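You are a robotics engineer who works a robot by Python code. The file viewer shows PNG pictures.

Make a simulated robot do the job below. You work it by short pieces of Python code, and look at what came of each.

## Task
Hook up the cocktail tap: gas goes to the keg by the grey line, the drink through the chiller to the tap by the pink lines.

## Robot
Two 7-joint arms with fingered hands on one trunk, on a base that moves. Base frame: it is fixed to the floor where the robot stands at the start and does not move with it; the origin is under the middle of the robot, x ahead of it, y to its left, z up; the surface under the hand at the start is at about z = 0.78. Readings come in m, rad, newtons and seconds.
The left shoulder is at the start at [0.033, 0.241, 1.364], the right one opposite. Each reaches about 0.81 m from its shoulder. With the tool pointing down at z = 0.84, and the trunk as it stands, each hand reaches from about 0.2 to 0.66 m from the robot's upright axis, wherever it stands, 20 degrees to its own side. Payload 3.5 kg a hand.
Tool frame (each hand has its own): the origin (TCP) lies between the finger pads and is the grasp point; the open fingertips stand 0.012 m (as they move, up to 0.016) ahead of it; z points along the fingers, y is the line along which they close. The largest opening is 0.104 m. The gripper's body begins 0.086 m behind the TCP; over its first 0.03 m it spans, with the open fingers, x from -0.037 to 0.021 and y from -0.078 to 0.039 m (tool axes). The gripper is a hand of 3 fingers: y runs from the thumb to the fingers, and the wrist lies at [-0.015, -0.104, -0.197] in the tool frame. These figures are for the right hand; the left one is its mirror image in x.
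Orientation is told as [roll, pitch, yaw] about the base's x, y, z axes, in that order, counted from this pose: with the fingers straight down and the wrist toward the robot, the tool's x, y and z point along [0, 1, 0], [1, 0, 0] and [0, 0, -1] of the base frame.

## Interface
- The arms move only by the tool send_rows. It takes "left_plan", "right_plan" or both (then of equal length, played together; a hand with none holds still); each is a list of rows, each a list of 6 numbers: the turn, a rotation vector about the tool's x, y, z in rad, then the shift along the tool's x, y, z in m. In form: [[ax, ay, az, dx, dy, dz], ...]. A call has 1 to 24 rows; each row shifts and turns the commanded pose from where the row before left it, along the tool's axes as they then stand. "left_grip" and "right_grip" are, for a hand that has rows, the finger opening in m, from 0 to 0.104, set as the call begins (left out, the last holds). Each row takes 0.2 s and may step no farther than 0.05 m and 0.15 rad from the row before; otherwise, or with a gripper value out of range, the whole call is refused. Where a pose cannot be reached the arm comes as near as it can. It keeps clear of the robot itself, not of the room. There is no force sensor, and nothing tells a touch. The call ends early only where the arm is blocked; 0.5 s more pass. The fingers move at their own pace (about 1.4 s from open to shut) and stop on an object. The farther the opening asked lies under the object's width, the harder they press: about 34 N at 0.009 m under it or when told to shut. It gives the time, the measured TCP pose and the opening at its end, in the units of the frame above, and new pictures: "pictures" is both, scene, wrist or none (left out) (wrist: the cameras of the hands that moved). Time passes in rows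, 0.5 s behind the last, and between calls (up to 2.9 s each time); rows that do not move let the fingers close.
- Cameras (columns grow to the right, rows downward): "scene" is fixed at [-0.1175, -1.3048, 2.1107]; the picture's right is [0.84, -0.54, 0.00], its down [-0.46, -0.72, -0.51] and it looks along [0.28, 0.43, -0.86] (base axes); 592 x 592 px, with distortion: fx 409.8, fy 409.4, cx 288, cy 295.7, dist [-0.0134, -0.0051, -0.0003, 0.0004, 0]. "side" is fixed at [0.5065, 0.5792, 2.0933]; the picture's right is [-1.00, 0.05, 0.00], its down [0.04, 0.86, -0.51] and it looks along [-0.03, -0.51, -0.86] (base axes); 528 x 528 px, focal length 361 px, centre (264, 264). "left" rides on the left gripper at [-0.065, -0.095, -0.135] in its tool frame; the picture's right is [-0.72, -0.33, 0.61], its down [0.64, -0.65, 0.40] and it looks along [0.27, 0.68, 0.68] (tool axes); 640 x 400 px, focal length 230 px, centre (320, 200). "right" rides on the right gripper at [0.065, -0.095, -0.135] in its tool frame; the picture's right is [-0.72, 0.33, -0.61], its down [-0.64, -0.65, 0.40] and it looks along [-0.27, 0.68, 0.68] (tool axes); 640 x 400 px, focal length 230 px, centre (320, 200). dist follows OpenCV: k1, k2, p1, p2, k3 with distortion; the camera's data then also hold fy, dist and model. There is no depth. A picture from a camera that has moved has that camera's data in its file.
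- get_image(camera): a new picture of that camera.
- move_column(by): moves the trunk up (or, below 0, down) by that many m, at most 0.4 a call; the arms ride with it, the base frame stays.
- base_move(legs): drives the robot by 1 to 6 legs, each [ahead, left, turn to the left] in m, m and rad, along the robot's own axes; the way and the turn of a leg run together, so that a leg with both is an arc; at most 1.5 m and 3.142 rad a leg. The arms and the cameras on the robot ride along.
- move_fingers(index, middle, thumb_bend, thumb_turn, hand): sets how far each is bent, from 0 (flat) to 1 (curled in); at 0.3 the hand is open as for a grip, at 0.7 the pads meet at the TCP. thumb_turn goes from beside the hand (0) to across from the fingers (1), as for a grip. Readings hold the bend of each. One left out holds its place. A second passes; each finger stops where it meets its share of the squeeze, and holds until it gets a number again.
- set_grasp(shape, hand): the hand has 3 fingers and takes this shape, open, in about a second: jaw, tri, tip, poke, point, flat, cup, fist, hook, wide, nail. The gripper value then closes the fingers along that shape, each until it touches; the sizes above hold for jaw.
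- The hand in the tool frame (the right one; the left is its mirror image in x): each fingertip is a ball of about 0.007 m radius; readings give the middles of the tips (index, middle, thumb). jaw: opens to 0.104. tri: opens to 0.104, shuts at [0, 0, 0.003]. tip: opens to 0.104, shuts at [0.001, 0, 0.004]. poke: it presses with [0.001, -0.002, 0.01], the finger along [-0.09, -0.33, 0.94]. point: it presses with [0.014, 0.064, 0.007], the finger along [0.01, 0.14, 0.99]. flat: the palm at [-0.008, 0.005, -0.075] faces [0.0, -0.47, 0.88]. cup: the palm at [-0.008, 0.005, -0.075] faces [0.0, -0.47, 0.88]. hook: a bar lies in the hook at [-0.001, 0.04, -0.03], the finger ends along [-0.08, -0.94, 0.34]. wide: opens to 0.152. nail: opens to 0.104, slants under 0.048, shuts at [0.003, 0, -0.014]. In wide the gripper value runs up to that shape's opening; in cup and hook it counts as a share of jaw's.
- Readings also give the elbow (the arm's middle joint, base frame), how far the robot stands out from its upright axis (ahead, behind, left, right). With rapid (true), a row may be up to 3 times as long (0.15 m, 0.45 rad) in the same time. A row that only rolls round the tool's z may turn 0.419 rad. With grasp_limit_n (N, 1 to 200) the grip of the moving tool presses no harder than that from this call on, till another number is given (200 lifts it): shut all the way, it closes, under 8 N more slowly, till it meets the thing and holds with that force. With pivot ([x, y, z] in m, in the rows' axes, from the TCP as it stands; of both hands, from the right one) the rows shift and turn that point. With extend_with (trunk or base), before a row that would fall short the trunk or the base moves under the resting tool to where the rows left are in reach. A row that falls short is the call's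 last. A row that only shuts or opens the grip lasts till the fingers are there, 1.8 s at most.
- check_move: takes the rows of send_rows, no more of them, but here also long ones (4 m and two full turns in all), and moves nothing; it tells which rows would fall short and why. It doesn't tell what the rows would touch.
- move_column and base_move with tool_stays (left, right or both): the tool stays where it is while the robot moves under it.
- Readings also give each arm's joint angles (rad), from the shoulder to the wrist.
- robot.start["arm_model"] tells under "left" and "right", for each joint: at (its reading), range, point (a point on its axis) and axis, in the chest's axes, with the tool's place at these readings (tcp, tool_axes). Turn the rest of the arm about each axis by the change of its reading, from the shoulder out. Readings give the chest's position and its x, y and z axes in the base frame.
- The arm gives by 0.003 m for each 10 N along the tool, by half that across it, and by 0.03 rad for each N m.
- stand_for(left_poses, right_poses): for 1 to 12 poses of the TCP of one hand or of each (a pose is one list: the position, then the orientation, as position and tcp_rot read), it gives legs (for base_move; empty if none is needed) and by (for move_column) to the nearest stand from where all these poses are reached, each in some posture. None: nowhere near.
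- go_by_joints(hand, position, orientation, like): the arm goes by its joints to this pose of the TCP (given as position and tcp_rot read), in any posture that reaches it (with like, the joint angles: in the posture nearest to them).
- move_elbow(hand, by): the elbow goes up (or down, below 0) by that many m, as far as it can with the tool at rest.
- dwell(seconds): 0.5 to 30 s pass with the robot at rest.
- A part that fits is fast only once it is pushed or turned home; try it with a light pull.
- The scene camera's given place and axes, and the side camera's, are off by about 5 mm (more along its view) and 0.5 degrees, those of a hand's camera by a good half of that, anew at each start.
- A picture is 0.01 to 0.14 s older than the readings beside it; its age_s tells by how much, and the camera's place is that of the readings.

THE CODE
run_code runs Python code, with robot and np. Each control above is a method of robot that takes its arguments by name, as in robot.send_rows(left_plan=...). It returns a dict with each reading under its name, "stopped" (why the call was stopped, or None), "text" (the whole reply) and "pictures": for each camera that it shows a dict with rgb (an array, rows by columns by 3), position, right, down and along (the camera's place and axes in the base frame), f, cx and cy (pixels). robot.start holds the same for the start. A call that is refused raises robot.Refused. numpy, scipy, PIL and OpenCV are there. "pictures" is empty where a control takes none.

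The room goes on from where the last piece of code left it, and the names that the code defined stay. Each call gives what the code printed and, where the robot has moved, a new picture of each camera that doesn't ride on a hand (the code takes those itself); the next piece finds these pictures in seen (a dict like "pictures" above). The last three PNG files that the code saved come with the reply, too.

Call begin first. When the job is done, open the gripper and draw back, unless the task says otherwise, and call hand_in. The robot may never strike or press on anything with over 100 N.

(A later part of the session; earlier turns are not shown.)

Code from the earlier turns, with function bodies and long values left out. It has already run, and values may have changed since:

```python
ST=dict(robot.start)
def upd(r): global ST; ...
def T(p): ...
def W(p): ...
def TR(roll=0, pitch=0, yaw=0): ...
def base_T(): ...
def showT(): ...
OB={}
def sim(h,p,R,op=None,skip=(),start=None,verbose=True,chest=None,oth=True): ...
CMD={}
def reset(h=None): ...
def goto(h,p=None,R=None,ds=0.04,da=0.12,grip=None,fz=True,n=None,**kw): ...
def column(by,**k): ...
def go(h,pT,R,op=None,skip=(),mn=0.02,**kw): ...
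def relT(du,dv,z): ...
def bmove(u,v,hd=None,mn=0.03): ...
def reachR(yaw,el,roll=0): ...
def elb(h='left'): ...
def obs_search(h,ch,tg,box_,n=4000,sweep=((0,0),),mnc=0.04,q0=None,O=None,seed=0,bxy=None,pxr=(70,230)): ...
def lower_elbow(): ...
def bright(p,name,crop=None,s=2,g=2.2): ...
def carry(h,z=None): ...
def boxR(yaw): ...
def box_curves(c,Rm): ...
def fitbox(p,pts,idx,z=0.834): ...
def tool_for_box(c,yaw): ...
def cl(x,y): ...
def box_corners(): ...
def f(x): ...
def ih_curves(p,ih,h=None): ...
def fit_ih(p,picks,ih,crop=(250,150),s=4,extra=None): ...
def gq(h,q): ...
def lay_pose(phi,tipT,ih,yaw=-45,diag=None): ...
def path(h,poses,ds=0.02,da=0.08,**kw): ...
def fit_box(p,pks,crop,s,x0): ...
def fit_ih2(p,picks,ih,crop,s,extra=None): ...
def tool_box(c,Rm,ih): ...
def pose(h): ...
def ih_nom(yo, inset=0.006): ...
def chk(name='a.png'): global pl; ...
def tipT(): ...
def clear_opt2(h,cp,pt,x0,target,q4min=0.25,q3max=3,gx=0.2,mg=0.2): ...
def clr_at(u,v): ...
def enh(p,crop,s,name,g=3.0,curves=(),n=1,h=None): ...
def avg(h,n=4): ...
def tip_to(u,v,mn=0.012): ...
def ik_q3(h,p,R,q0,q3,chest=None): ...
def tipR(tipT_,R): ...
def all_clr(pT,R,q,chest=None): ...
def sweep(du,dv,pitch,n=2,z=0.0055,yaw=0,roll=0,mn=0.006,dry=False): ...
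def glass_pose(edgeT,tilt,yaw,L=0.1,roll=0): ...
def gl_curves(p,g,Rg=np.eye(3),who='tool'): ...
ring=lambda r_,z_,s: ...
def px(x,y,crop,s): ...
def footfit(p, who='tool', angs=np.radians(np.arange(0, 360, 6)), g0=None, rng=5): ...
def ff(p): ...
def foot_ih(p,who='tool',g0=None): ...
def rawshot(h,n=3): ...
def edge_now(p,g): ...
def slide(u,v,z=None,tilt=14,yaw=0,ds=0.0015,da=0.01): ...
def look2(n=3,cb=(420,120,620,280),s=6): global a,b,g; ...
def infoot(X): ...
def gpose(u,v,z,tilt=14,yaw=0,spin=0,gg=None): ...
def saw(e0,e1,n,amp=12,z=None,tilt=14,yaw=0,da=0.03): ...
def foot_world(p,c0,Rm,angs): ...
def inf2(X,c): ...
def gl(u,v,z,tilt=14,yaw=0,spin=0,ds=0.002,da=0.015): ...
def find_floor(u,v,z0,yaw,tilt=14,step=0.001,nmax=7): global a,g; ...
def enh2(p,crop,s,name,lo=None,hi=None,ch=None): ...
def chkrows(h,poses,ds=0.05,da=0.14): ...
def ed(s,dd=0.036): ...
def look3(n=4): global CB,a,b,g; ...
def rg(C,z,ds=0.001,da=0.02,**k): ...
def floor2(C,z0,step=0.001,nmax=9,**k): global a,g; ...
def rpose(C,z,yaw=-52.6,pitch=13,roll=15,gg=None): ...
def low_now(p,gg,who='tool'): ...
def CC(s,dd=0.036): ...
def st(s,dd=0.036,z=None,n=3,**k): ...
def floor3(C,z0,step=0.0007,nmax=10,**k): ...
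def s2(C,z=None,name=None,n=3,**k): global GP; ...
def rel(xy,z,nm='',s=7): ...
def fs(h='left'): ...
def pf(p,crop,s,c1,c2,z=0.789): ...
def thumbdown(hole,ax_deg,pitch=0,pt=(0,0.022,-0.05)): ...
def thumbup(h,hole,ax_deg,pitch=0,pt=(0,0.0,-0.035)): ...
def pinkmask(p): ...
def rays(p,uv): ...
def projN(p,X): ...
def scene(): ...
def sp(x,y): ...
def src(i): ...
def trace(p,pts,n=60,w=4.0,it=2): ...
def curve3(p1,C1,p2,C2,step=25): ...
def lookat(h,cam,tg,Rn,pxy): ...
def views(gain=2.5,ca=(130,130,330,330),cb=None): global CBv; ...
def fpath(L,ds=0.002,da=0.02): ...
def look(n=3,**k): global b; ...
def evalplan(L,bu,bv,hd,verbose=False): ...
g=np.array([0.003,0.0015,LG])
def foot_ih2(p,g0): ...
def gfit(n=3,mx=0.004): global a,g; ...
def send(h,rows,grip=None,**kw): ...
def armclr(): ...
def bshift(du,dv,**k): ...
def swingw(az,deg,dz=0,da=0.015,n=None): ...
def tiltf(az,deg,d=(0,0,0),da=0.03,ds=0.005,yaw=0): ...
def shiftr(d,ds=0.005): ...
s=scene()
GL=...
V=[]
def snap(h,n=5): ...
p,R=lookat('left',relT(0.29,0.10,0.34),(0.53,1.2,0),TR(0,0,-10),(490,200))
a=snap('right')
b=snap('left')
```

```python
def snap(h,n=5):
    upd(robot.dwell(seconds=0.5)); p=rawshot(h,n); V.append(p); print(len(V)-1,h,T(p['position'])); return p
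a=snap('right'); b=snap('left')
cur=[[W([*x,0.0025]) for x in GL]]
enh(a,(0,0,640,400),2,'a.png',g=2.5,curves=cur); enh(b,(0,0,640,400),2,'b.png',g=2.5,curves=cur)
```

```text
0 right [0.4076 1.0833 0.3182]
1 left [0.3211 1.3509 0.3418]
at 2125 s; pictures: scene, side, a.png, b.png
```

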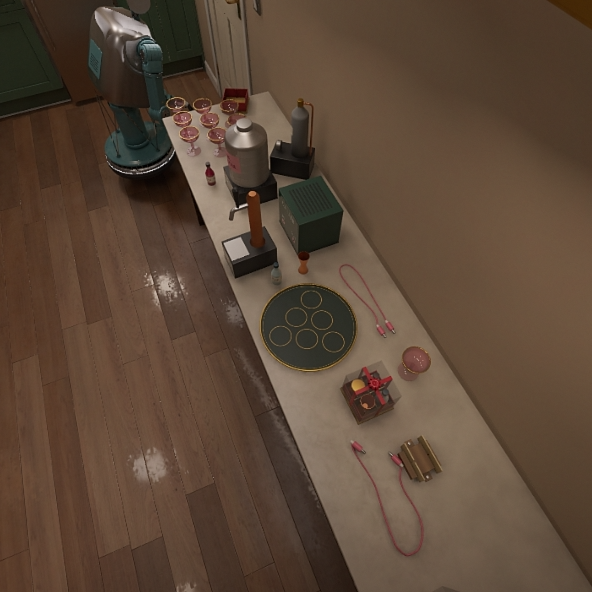

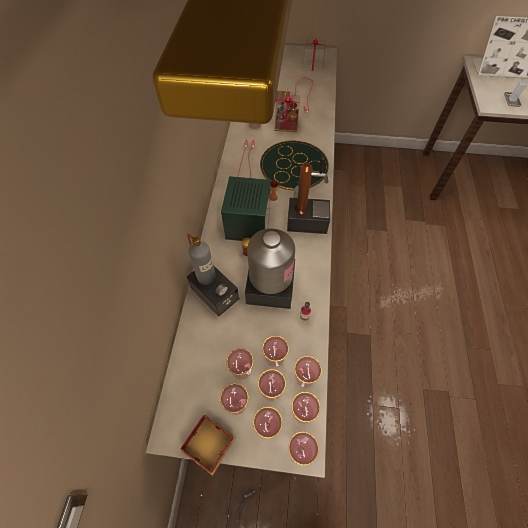

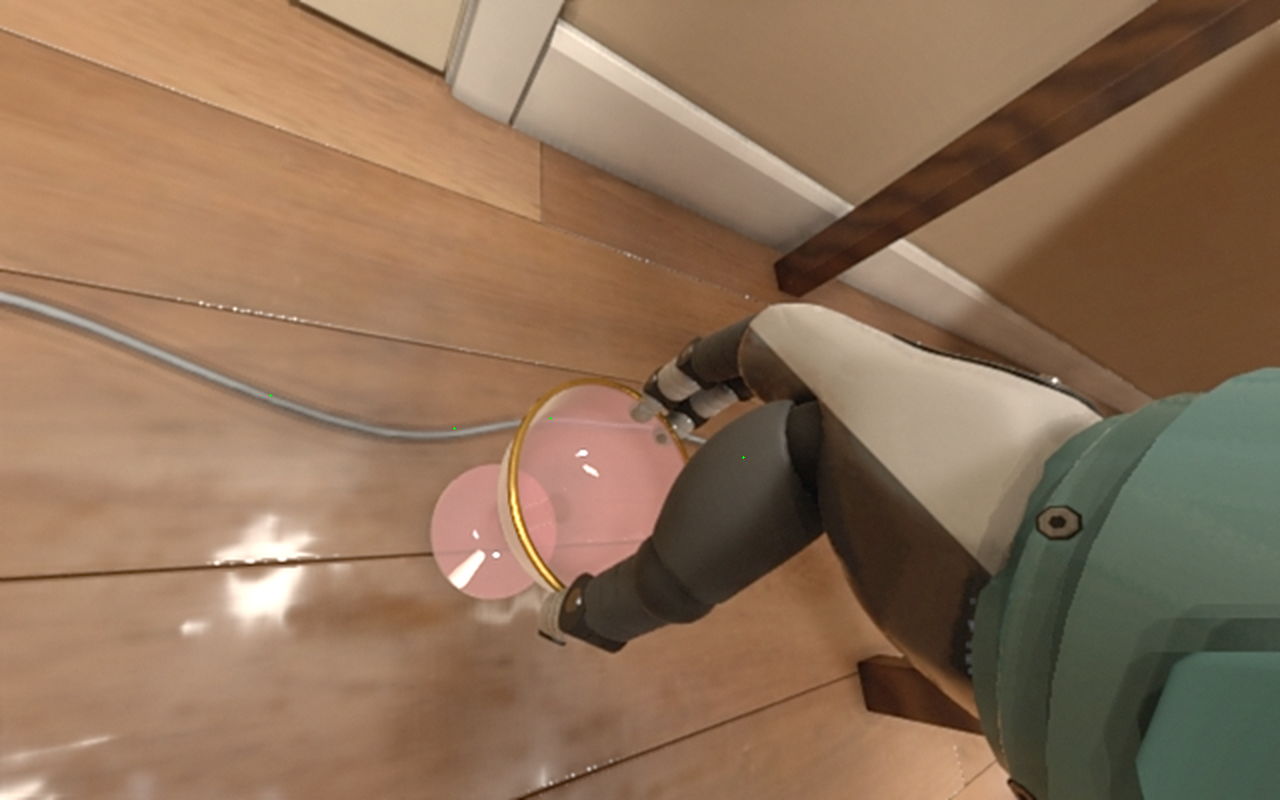

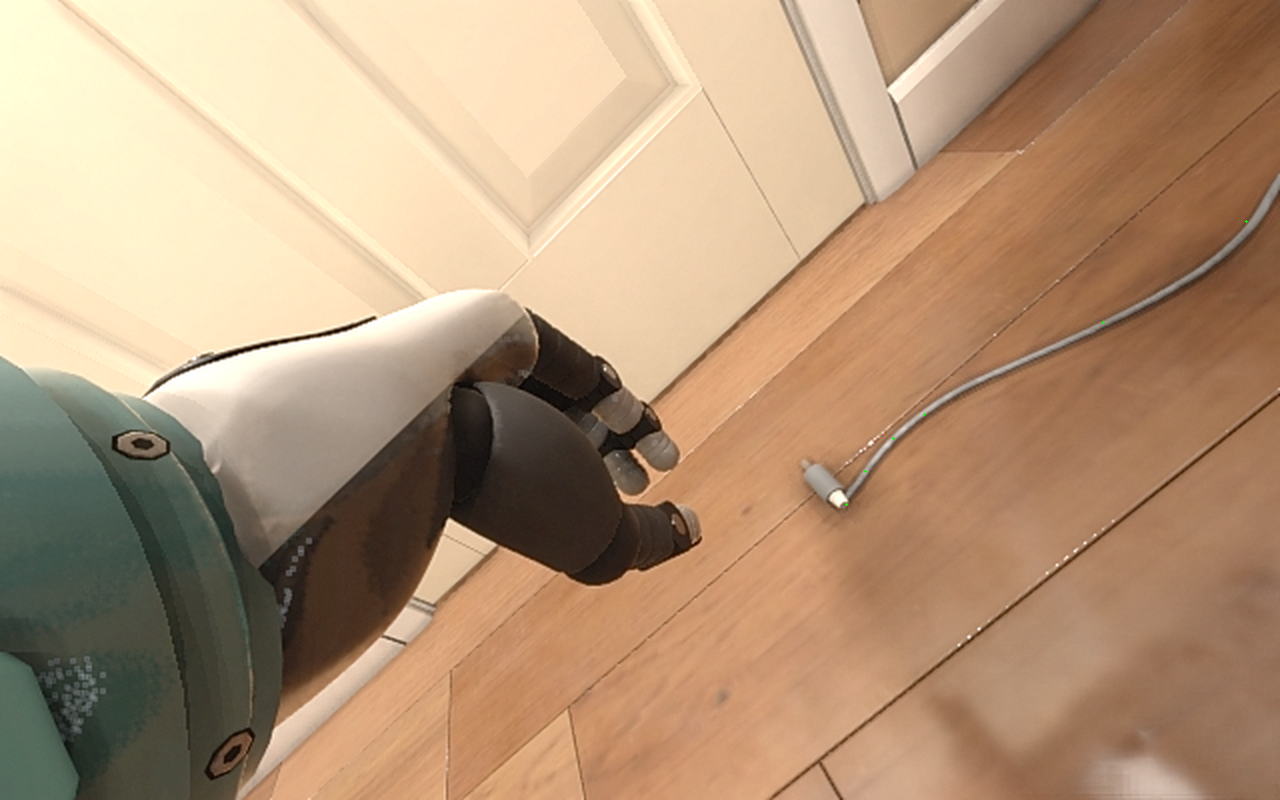

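```python
p,R=rpose((0.37,0.98),0.06,yaw=75,pitch=8,roll=0); go('right',p,R,ds=0.02,da=0.06)
a1=snap('right')
bmove(0.19,1.2,None,mn=0.02)
p,R=rpose((0.58,0.98),0.06,yaw=75,pitch=8,roll=0); go('right',p,R,ds=0.02,da=0.06)
a2=snap('right')
p,R=lookat('left',(0.54,1.34,0.33),(0.53,1.2,0),TR(0,0,-10),(490,200)); go('left',p,R)
b2=snap('left')
enh(a1,(0,0,640,400),2,'a.png',g=2.5,curves=cur); enh(a2,(0,0,640,400),2,'b.png',g=2.5,curves=cur); enh(b2,(0,0,640,400),2,'c.png',g=2.5,curves=cur)
```

```text
sim right ikerr 0.0000 [(0.129, 'h:line'), (0.182, 'a:legFL'), (0.1915, 'a:apron'), (0.1936, 'a:table')] other 0.226 q [ 0.33  0.58 -0.89  1.   -1.24  0.26  1.24]
right T [0.3818 0.9879 0.1664] err mm [ 2.2 -0.5 -0.3] fk [ 0.7  0.9 -0.7] rot [ 0.  2. -2.] open 0.0769
2 right [0.2979 0.9316 0.3192]
bchk [(0.029, 'line'), (0.1756, 'legFL'), (0.1825, 'table')]
base [0.186  1.2041] 10.8
sim right ikerr 0.0000 [(0.1293, 'h:line'), (0.172, 'a:dframe'), (0.1722, 'h:dframe'), (0.1886, 'a:wall')] other 0.313 q [ 0.51  0.53 -0.87  0.83 -1.29  0.41  1.28]
right T [0.5879 0.9897 0.1662] err mm [-1.7  1.3 -0.5] fk [-2.3 -0.3 -0.2] rot [0. 2. 1.] open 0.0767
3 right [0.5048 0.9303 0.3195]
sim left ikerr 0.0003 [(0.1284, 'h:line'), (0.1563, 'h:wall'), (0.1909, 'a:wall'), (0.2656, 'a:line')] other 0.278 q [ 0.74 -0.01 -0.7   0.47  0.7  -0.35 -0.34]
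left T [0.6021 1.3587 0.1626] err mm [ 1.6 -1.1 -1.8] fk [ 0.8 -2.2 -1.7] rot [-6. -2.  3.] open 0.0151
4 left [0.5428 1.3419 0.3302]
at 2139 s; pictures: scene, side, a.png, b.png, c.png
```

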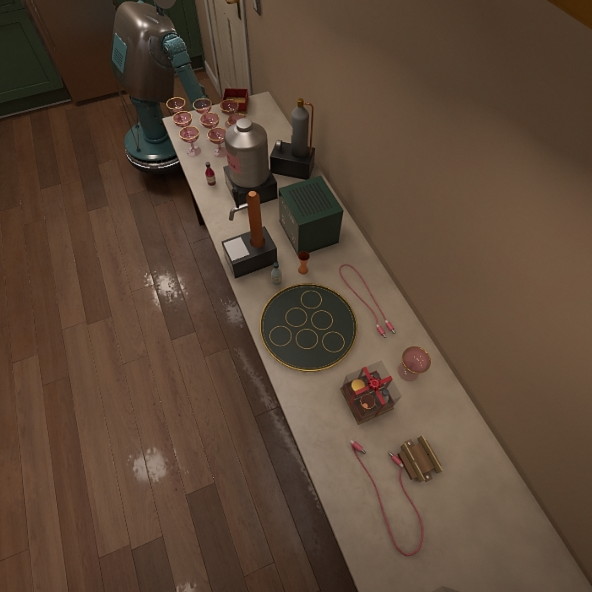

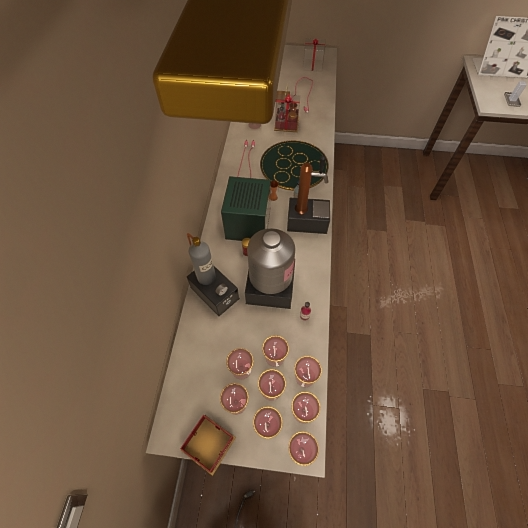

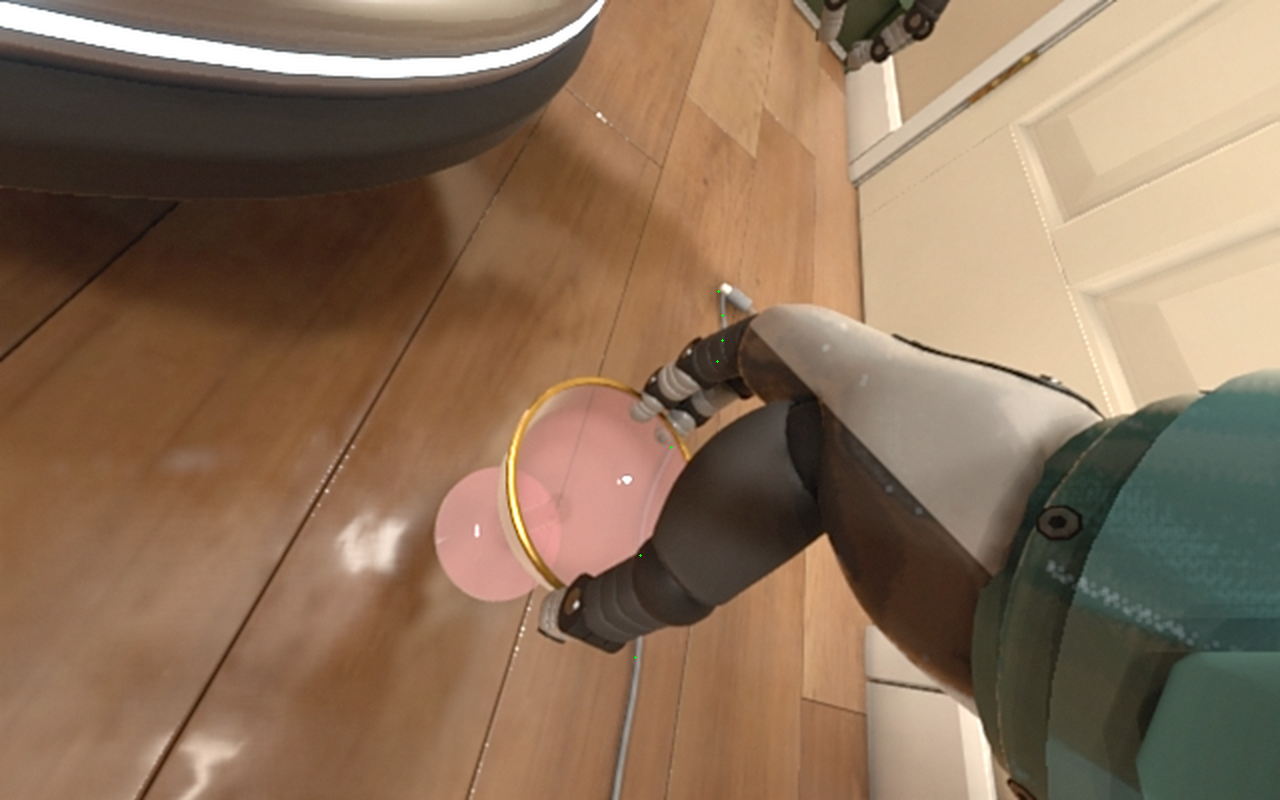

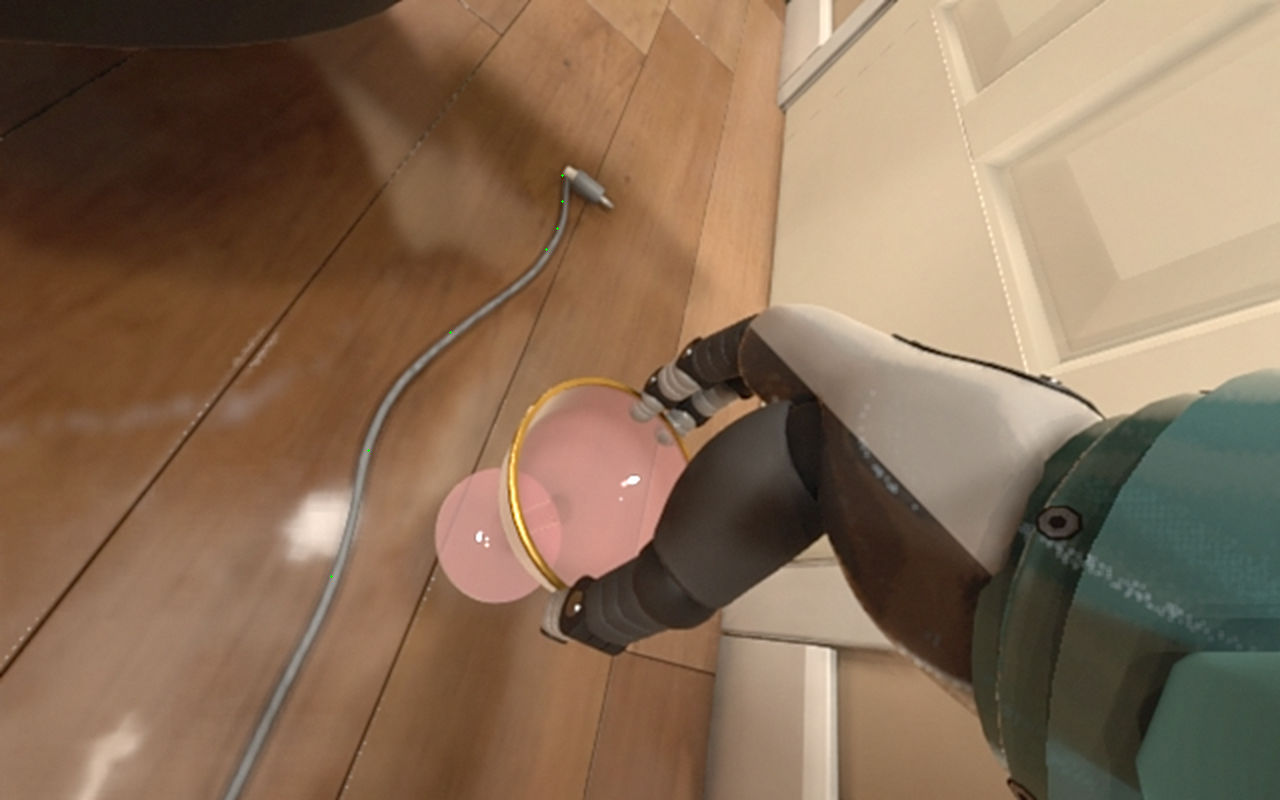

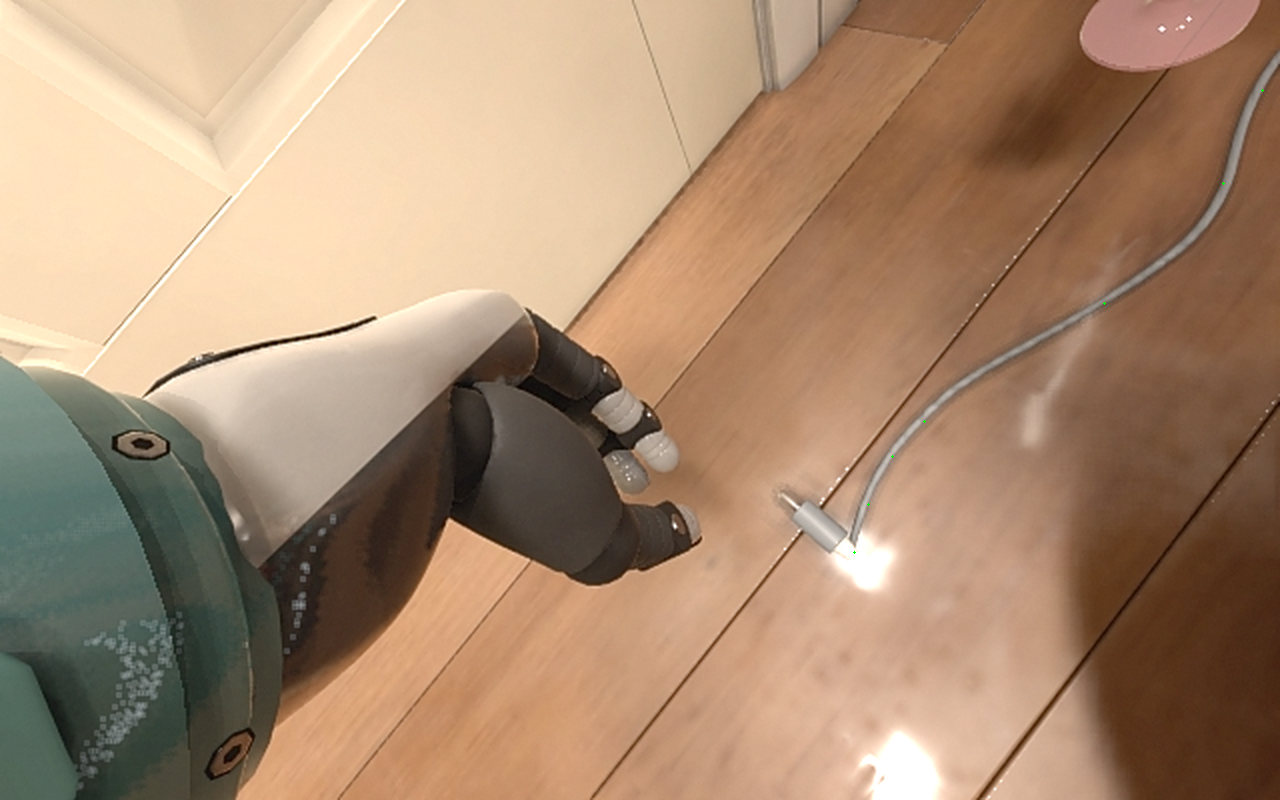

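```python
def traceg(p,pts,n=70,w=4.5,it=2):
    q=dict(p); im=p['rgb'].astype(float); f=200*(im[...,2]-im[...,0])/(im[...,0]+im[...,2]+10)
    q['rgb']=np.stack([f,0*f,0*f],2); return trace(q,pts,n,w,it)
H2=lambda L:[(x/2-.25,y/2-.25) for x,y in L]
G1=traceg(V[1],H2([(856,485),(893,440),(940,402),(1010,368),(1105,325),(1190,278),(1240,238),(1272,192)]))
G4=traceg(V[4],H2([(858,522),(880,470),(925,418),(1000,361),(1105,302),(1190,240),(1228,180),(1245,120),(1272,65)]))
G3=traceg(V[3],H2([(567,190),(560,230),(530,277),(452,335),(400,385),(368,450),(352,520),(332,590),(290,675),(240,780)]))
G0=traceg(V[0],H2([(10,300),(100,330),(200,372),(300,410),(380,432),(450,434),(510,425)]))
for nm,(i,A_,j,B_) in {'4-1':(4,G4,1,G1),'3-1':(3,G3,1,G1),'3-0':(3,G3,0,G0)}.items():
    c=curve3(V[i],A_,V[j],B_,20); c=c[(c[:,3]<0.3)&(c[:,5]>1)&(c[:,5]<398)]; print(nm); print(c[:,[0,1,2,4]].round(4))
```

```text
4-1
[[ 0.5518  1.2662 -0.0004  0.2918]
 [ 0.5525  1.2453  0.      0.3381]
 [ 0.551   1.2247  0.0002  0.3426]
 [ 0.5476  1.2046  0.      0.2847]
 [ 0.5425  1.1855 -0.0002  0.3211]
 [ 0.5363  1.1672 -0.0008  0.318 ]
 [ 0.5295  1.1498 -0.001   0.2716]
 [ 0.5226  1.1322 -0.0024  0.2875]
 [ 0.5161  1.1157 -0.002   0.3367]
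 [ 0.5103  1.0989 -0.002   0.3433]
 [ 0.5054  1.0821 -0.0014  0.3641]
 [ 0.5011  1.0647 -0.0012  0.3984]
 [ 0.498   1.0469 -0.0008  0.4414]
 [ 0.4975  1.0271 -0.001   0.4976]
 [ 0.5008  1.0049 -0.0016  0.5174]
 [ 0.5066  0.9809 -0.003   0.5229]]
3-1
[[ 0.5541  1.2759 -0.006   0.2633]
 [ 0.5518  1.2265 -0.0004  0.3414]
 [ 0.5427  1.1873  0.      0.4317]
 [ 0.531   1.1546 -0.0006  0.5133]
 [ 0.5194  1.1258 -0.0012  0.4985]
 [ 0.5096  1.0988 -0.001   0.5095]
 [ 0.5026  1.0735 -0.0004  0.4688]
 [ 0.4988  1.0499 -0.0012  0.4441]
 [ 0.4987  1.0279 -0.0036  0.3677]
 [ 0.5024  1.0071 -0.0074  0.2854]
 [ 0.5074  0.987  -0.0094  0.2618]]
3-0
[[ 0.5433  1.1913 -0.005   0.4007]
 [ 0.5315  1.1584 -0.006   0.3874]
 [ 0.5196  1.1286 -0.0058  0.3682]
 [ 0.5097  1.1013 -0.0056  0.3216]
 [ 0.5026  1.0762 -0.0066  0.2828]
 [ 0.4987  1.0518 -0.0062  0.2387]
 [ 0.4986  1.0291 -0.0078  0.2153]]
at 2139 s; pictures: none, as the robot has not moved
```

```python
gfit(mx=0.008); print(g)
go('left',relT(0.34,0.20,0.26),TR(0,0,0),skip=('line',))
p,R=rpose(relT(0.27,-0.23,0)[:2],0.05,yaw=100,pitch=8,roll=0); go('right',p,R,ds=0.015,da=0.06,skip=('line',))
OBl=OB.pop('line')
bmove(0.17,1.06,None,mn=0.04)
bmove(0.17,1.06,50,mn=0.04)
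bmove(0.222,1.03,None,mn=0.04)
p,R=rpose((0.56,1.01),0.03,yaw=160,pitch=8,roll=0); go('right',p,R,ds=0.015,da=0.06)
showT(); print(clr_at(*base_T()[0]))
a=snap('right'); enh(a,(0,0,640,400),2,'a.png',g=2.5,curves=cur)
```

```text
[0.0065 0.0038 0.1026]
sim left ikerr 0.0002 [(0.1803, 'h:wall'), (0.2206, 'a:wall'), (0.362, 'h:dframe'), (0.4134, 'a:dframe')] other 0.293 q [-0.12  0.2  -0.23  1.61 -0.14 -0.33  0.24]
left T [0.4872 1.4621 0.2603] err mm [0.3 0.5 0.3] fk [-0.5  1.4  1.1] rot [ 1. -1. -2.] open 0.0151
sim right ikerr 0.0000 [(0.1919, 'a:dframe'), (0.197, 'h:dframe'), (0.211, 'a:wall'), (0.2141, 'h:wall')] other 0.336 q [ 0.49  0.51 -1.1   0.93 -1.51  0.39  1.25]
right T [0.5048 1.0387 0.1569] err mm [1.8 1.1 0.3] fk [ 1.3  1.  -0. ] rot [-0. -2.  1.] open 0.0767
bchk [(0.0774, 'apron'), (0.0867, 'table'), (0.1242, 'legFL')]
base [0.1646 1.056 ] 10.7
bchk [(0.0767, 'apron'), (0.086, 'table'), (0.1235, 'legFL')]
bchk [(0.1674, 'dframe'), (0.187, 'wall'), (0.2164, 'legFL')]
base [0.1711 1.064 ] 49.2
bchk [(0.1189, 'dframe'), (0.1357, 'wall'), (0.1817, 'legFL')]
base [0.2245 1.0217] 49.2
sim right ikerr 0.0001 [(0.1227, 'a:dframe'), (0.1261, 'h:dframe'), (0.1427, 'a:wall'), (0.1461, 'h:wall')] other 0.351 q [ 0.44  0.47 -1.08  0.76 -1.44  0.52  0.75]
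right T [0.5524 1.0202 0.1354] err mm [ 0.   0.6 -1.2] fk [ 0.6  0.5 -0.1] rot [-6. -3. -4.] open 0.08
left T [0.2945 1.4165 0.2592] rpy [ 0.1  0.  38. ] open 0.0151 q [-0.086, 0.33, -0.379, 1.62, -0.4, -0.372, 0.648] elb [0.0076 1.2798 0.6405]
right T [0.5524 1.0202 0.1354] rpy [  0.3   8.3 159.8] open 0.08 q [0.45, 0.466, -1.093, 0.759, -1.445, 0.515, 0.77] elb [0.6135 0.9344 0.6181]
base (array([0.2246, 1.0216]), 0.859) chest [0.333  1.153  0.9067] t 2150.5
[(0.1281, 'dframe'), (0.1481, 'wall'), (0.1922, 'dhandle')]
5 right [0.6008 0.932  0.2893]
at 2151 s; pictures: scene, side, a.png
```

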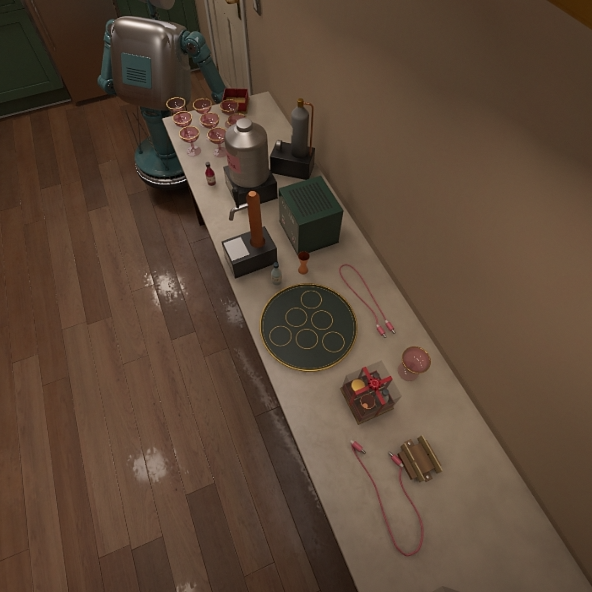

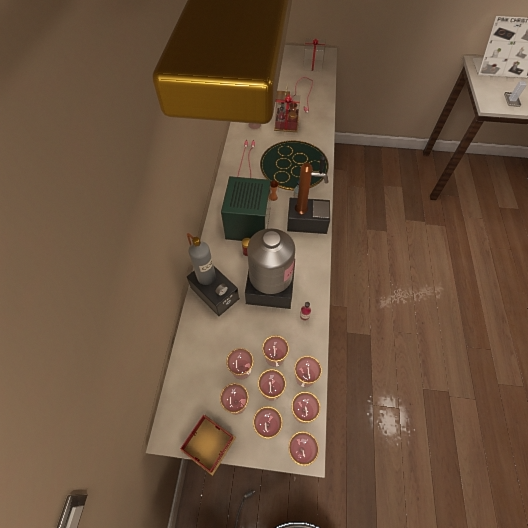

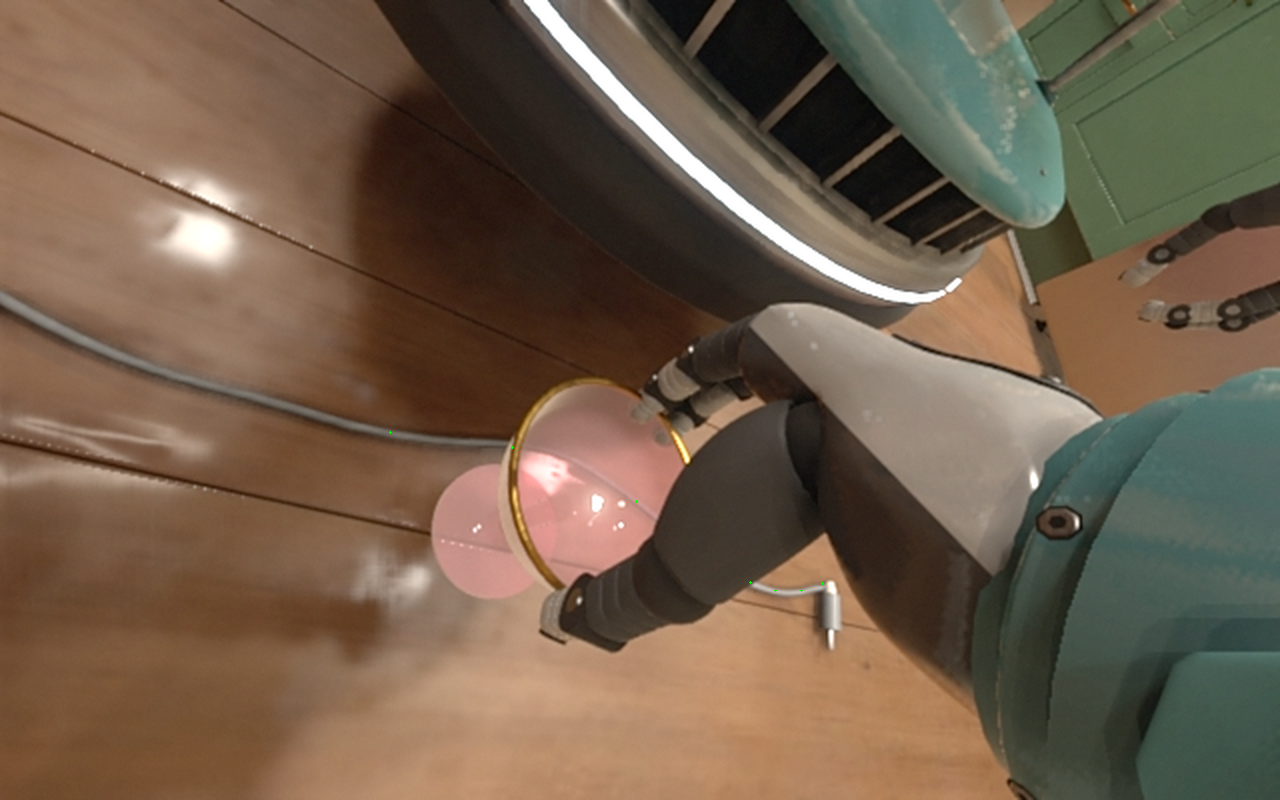

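```python
gfit(mx=0.008); print(g)
K=(165,8.5,3.5)
fpath([((0.556,0.998),0.008,*K)],ds=0.004)
gfit(); fpath([((0.556,0.998),0.0018,*K)],ds=0.001)
upd(robot.dwell(seconds=0.5)); gfit(); print(g,low_now(a,g))
for i in range(2):
    bshift(-0.06,0.016); gfit(2); print(g,low_now(a,g))
enh(a,(0,0,640,400),2,'a.png',g=2.5)
```

```text
[0.0091 0.0044 0.1026]
right T [0.5461 1.0054 0.1155] err mm [-0.2  1.8  0.9] rot [1. 1. 4.] q [0.438, 0.333, -0.944, 0.476, -1.306, 0.562, 0.305]
right T [0.5447 1.0053 0.111 ] err mm [-1.9  1.1  2.5] rot [1. 1. 4.] q [0.482, 0.239, -0.836, 0.274, -1.288, 0.611, 0.136]
[0.0103 0.0043 0.1026] [  0.5539   0.9987   0.0051   6.8893 146.3285]
base [0.1624 1.0405] 48.8 None
[0.0101 0.0043 0.1026] [  0.4931   1.016    0.0041   6.8634 147.2186]
base [0.101  1.0533] 49.0 None
[0.0104 0.0043 0.1026] [  0.4329   1.0316   0.0042   6.8772 145.5741]
at 2158 s; pictures: scene, side, a.png
```

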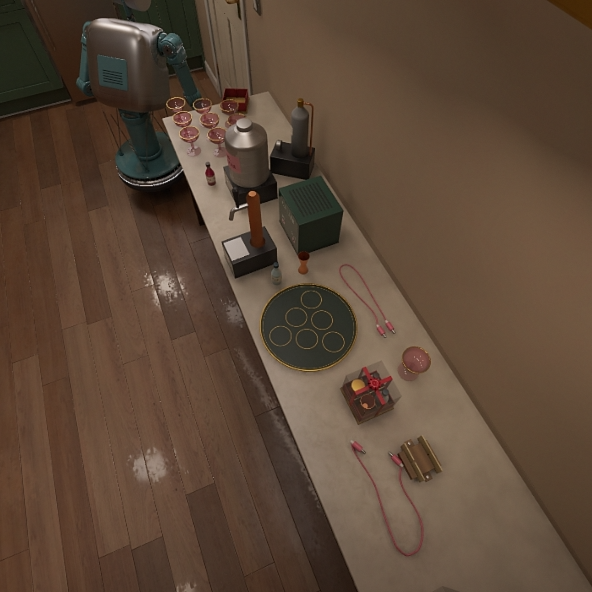

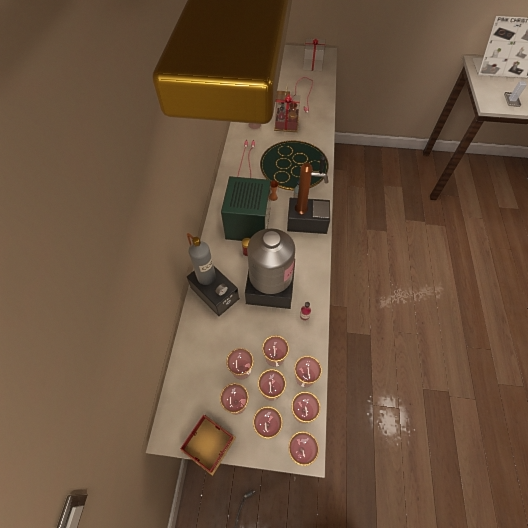

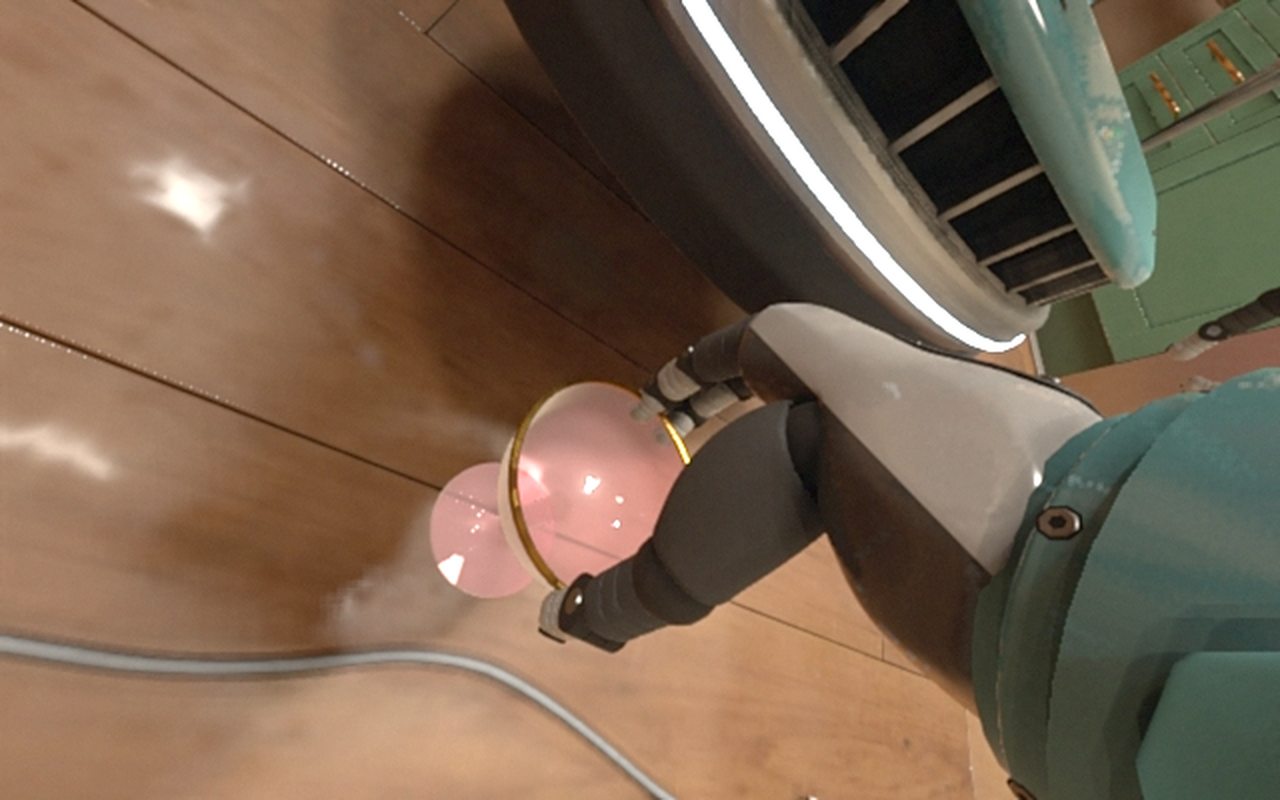

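```python
K=(172,13,4)
p0=low_now(a,g)
fpath([((p0[0],p0[1]),0.02,*K)],ds=0.004)
bmove(0.205,1.03,None,mn=0.04)
fpath([((0.545,0.998),0.02,*K),((0.545,0.998),0.008,*K)],ds=0.004)
gfit(); fpath([((0.545,0.998),0.001,*K)],ds=0.001)
upd(robot.dwell(seconds=0.5)); gfit(); print(g,low_now(a,g)); enh(a,(0,0,640,400),2,'a.png',g=2.5)
```

```text
right T [0.4177 1.0358 0.1255] err mm [ 3.1 -1.6 -2.8] rot [  1.  16. -24.] q [0.396, 0.436, -1.093, 0.749, -1.567, 0.429, 0.644]
bchk [(0.173, 'dframe'), (0.183, 'legFL'), (0.1873, 'wall')]
base [0.2033 1.0349] 49.2
right T [0.527  1.0023 0.1179] err mm [ 0.3 -1.5  1.6] rot [ 5.  4. -2.] q [0.393, 0.396, -1.031, 0.635, -1.485, 0.445, 0.461]
right T [0.5275 1.0024 0.1118] err mm [ 0.2 -0.2  2.8] rot [7. 4. 1.] q [0.41, 0.33, -0.969, 0.501, -1.417, 0.473, 0.305]
[0.0091 0.005  0.1026] [  0.5453   0.9983   0.0029  10.5468 167.2484]
at 2166 s; pictures: scene, side, a.png
```

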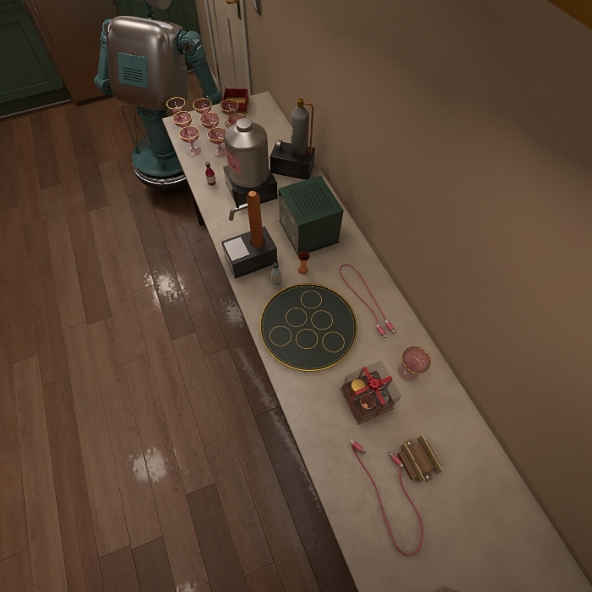

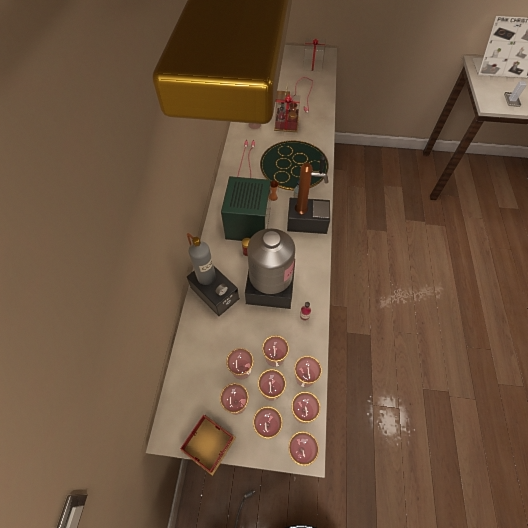

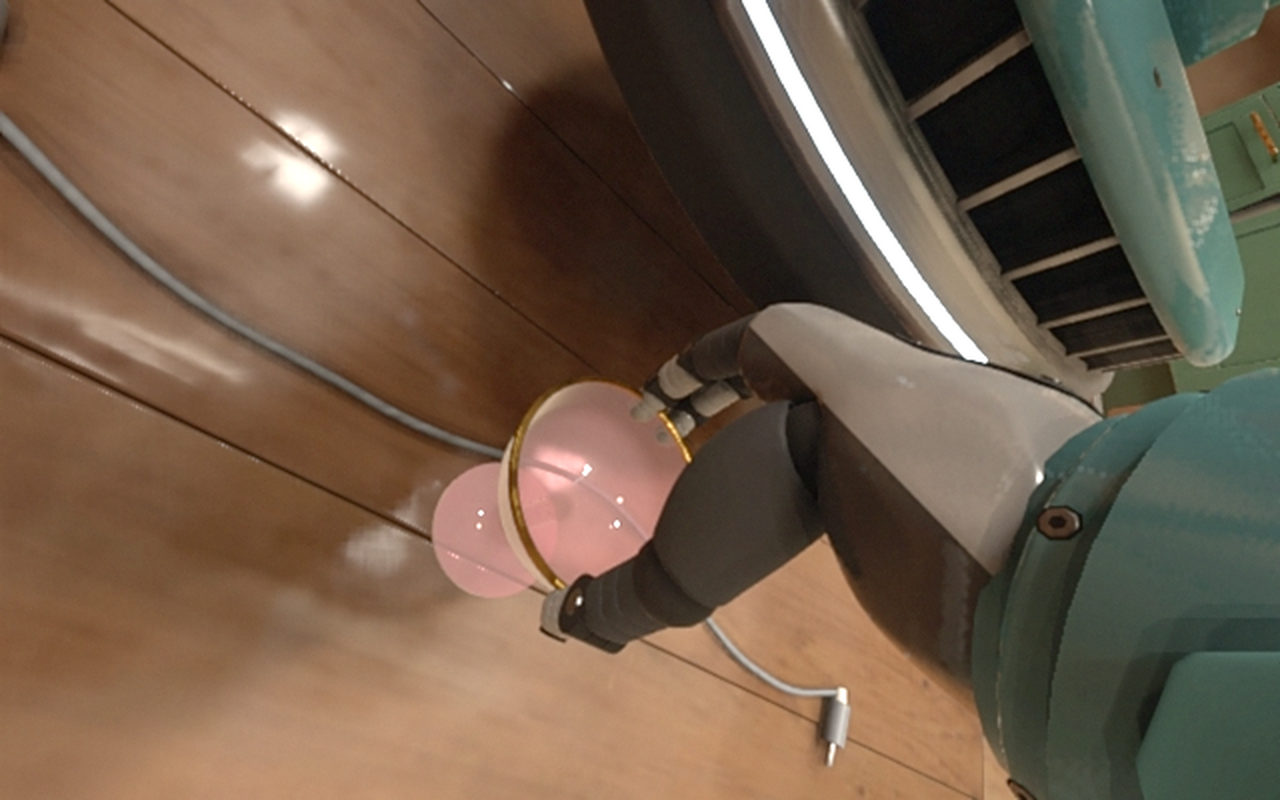

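```python
def tshift(d,ds=0.001):
    return goto('right',CMD['right'][0]+CMD['right'][1]@np.array(d,float),CMD['right'][1],ds=ds,fz=False)
import io, contextlib
def quiet(f,*a_,**k):
    with contextlib.redirect_stdout(io.StringIO()) as s_: r=f(*a_,**k)
    if 'STOPPED' in s_.getvalue() or 'rejected' in s_.getvalue(): print(s_.getvalue())
    return r
def zmeas():
    t,Rm=a['tool']; return low_now(a,g)[2]
def wiggle():
    sx=T(CMD['right'][1][:,0]); sx[2]=0; sx/=np.linalg.norm(sx)
    quiet(shiftr,0.002*sx,ds=0.001); quiet(gfit,2,0.008); g1=g.copy(); z1=zmeas()
    quiet(shiftr,-0.004*sx,ds=0.001); quiet(gfit,2,0.008); g2=g.copy(); z2=zmeas()
    quiet(shiftr,0.002*sx,ds=0.001)
    cz=T(CMD['right'][0])[2]
    print('cmd %.4f'%cz,'tcp %.4f'%T(pose('right')[0])[2],'z %.4f %.4f'%(z1,z2),'dgx %.4f'%(g2-g1)[0],g.round(4),ST['right_opening'],ST['right_joint angles'][3]); return (g2-g1)[0]
for i in range(7):
    d=wiggle()
    if d>0.0015: break
    quiet(shiftr,(0,0,-0.001),ds=0.0005)
```

```text
cmd 0.1090 tcp 0.1111 z 0.0039 0.0032 dgx -0.0001 [0.0088 0.0049 0.1026] 0.0768 0.504
cmd 0.1080 tcp 0.1089 z 0.0015 0.0018 dgx 0.0004 [0.0093 0.0052 0.1026] 0.0777 0.483
cmd 0.1070 tcp 0.1082 z 0.0021 0.0001 dgx 0.0002 [0.0087 0.0051 0.1026] 0.0777 0.473
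cmd 0.1060 tcp 0.1084 z 0.0001 0.0008 dgx -0.0012 [0.0083 0.005  0.1026] 0.0777 0.45
cmd 0.1050 tcp 0.1060 z -0.0007 -0.0003 dgx -0.0001 [0.0087 0.0051 0.1026] 0.0774 0.408
cmd 0.1040 tcp 0.1072 z -0.0011 -0.0021 dgx 0.0036 [0.0105 0.0038 0.1026] 0.0761 0.377
at 2186 s; pictures: scene, side
```

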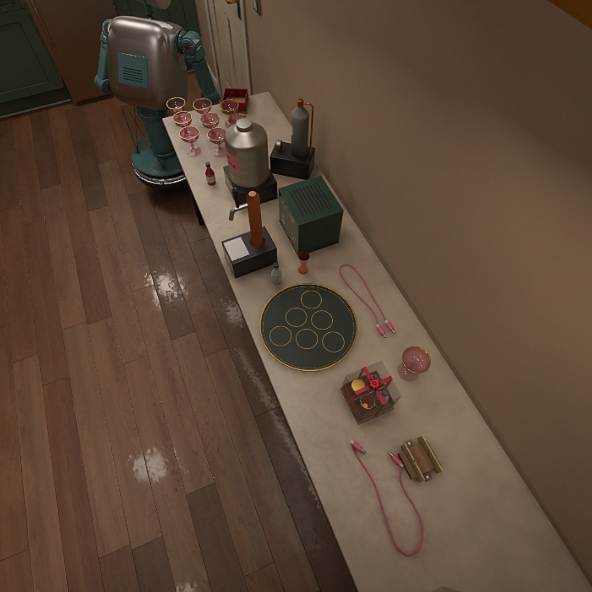

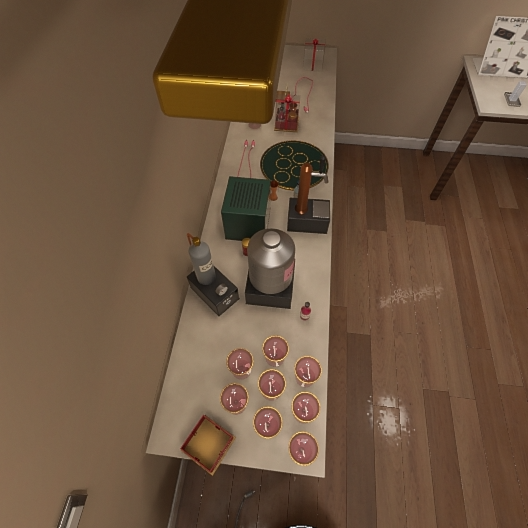

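```python
LG=0.1013; g[2]=LG
quiet(shiftr,(0,0,0.0022),ds=0.0005); gfit(2,0.008); print(g,low_now(a,g))
for i in range(2):
    bshift(-0.05,0.012); gfit(2); print(g,low_now(a,g))
enh(a,(0,0,640,400),2,'a.png',g=2.5)
```

```text
[0.0091 0.0037 0.1013] [  0.5465   0.9993   0.0025  11.2911 167.1606]
base [0.1516 1.0459] 49.0 None
[0.0092 0.0038 0.1013] [  0.4943   1.011    0.0018  11.2205 166.8597]
base [0.1045 1.0567] 49.0 None
[0.0091 0.0039 0.1013] [  0.445    1.0233   0.0015  11.1428 167.037 ]
at 2189 s; pictures: scene, side, a.png
```

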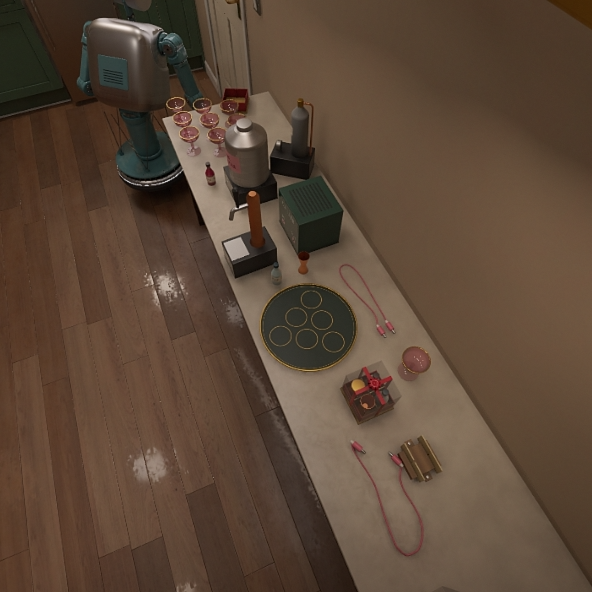

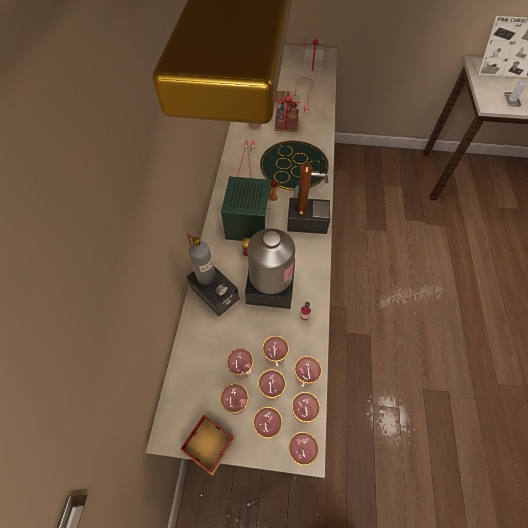

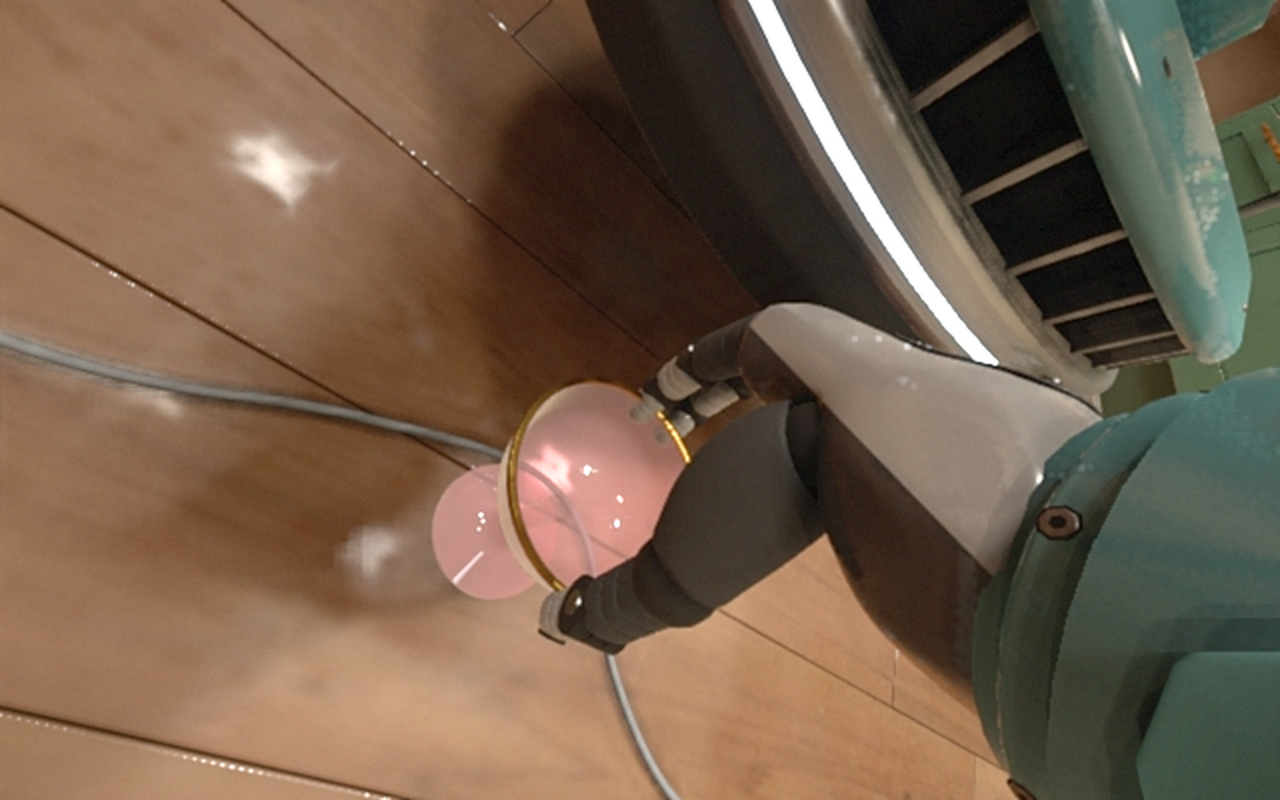

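```python
for i in range(3):
    bshift(-0.05,0.012); gfit(2); print(g,low_now(a,g))
a=snap('right',3); enh(a,(0,0,640,400),2,'a.png',g=2.5)
p,R=lookat('left',relT(0.31,-0.03,0.38),(0.45,1.05,0),TR(0,0,10),(490,200))
E,c,po,q=sim('left',W(p),R)
if E<0.003 and po>0.03:
    go('left',p,R); b=snap('left',3); enh(b,(0,0,640,400),2,'b.png',g=2.5); gfit(2); print(g,low_now(a,g))
```

```text
base [0.0558 1.071 ] 49.0 None
[0.0092 0.0039 0.1013] [  0.396    1.0341   0.0021  11.1035 166.6626]
base [0.0032 1.0802] 48.7 None
[0.0092 0.004  0.1013] [  0.3452   1.0466   0.0022  11.1507 166.4786]
base [-0.0429  1.0924] 48.6 None
[0.0084 0.0041 0.1013] [  0.2961   1.0582   0.0021  11.0668 168.867 ]
6 right [0.3294 0.9759 0.2612]
sim left ikerr 0.0001 [(0.4846, 'h:wall'), (0.5507, 'h:dframe'), (0.5779, 'a:wall'), (0.654, 'a:dframe')] other 0.210 q [ 0.79  0.02 -1.43  0.79  0.25  0.    0.63]
sim left ikerr 0.0001 [(0.4846, 'h:wall'), (0.5507, 'h:dframe'), (0.5779, 'a:wall'), (0.654, 'a:dframe')] other 0.210 q [ 0.79  0.02 -1.43  0.79  0.25  0.    0.63]
left T [0.2983 1.3274 0.2464] err mm [ 0.8 -0.3  1. ] fk [-0.1  0.4  2.3] rot [1. 0. 1.] open 0.0151
7 left [0.1845 1.3077 0.383 ]
[0.0111 0.0041 0.1013] [  0.2955   1.0556   0.0018  11.2006 161.0022]
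at 2196 s; pictures: scene, side, a.png, b.png
```

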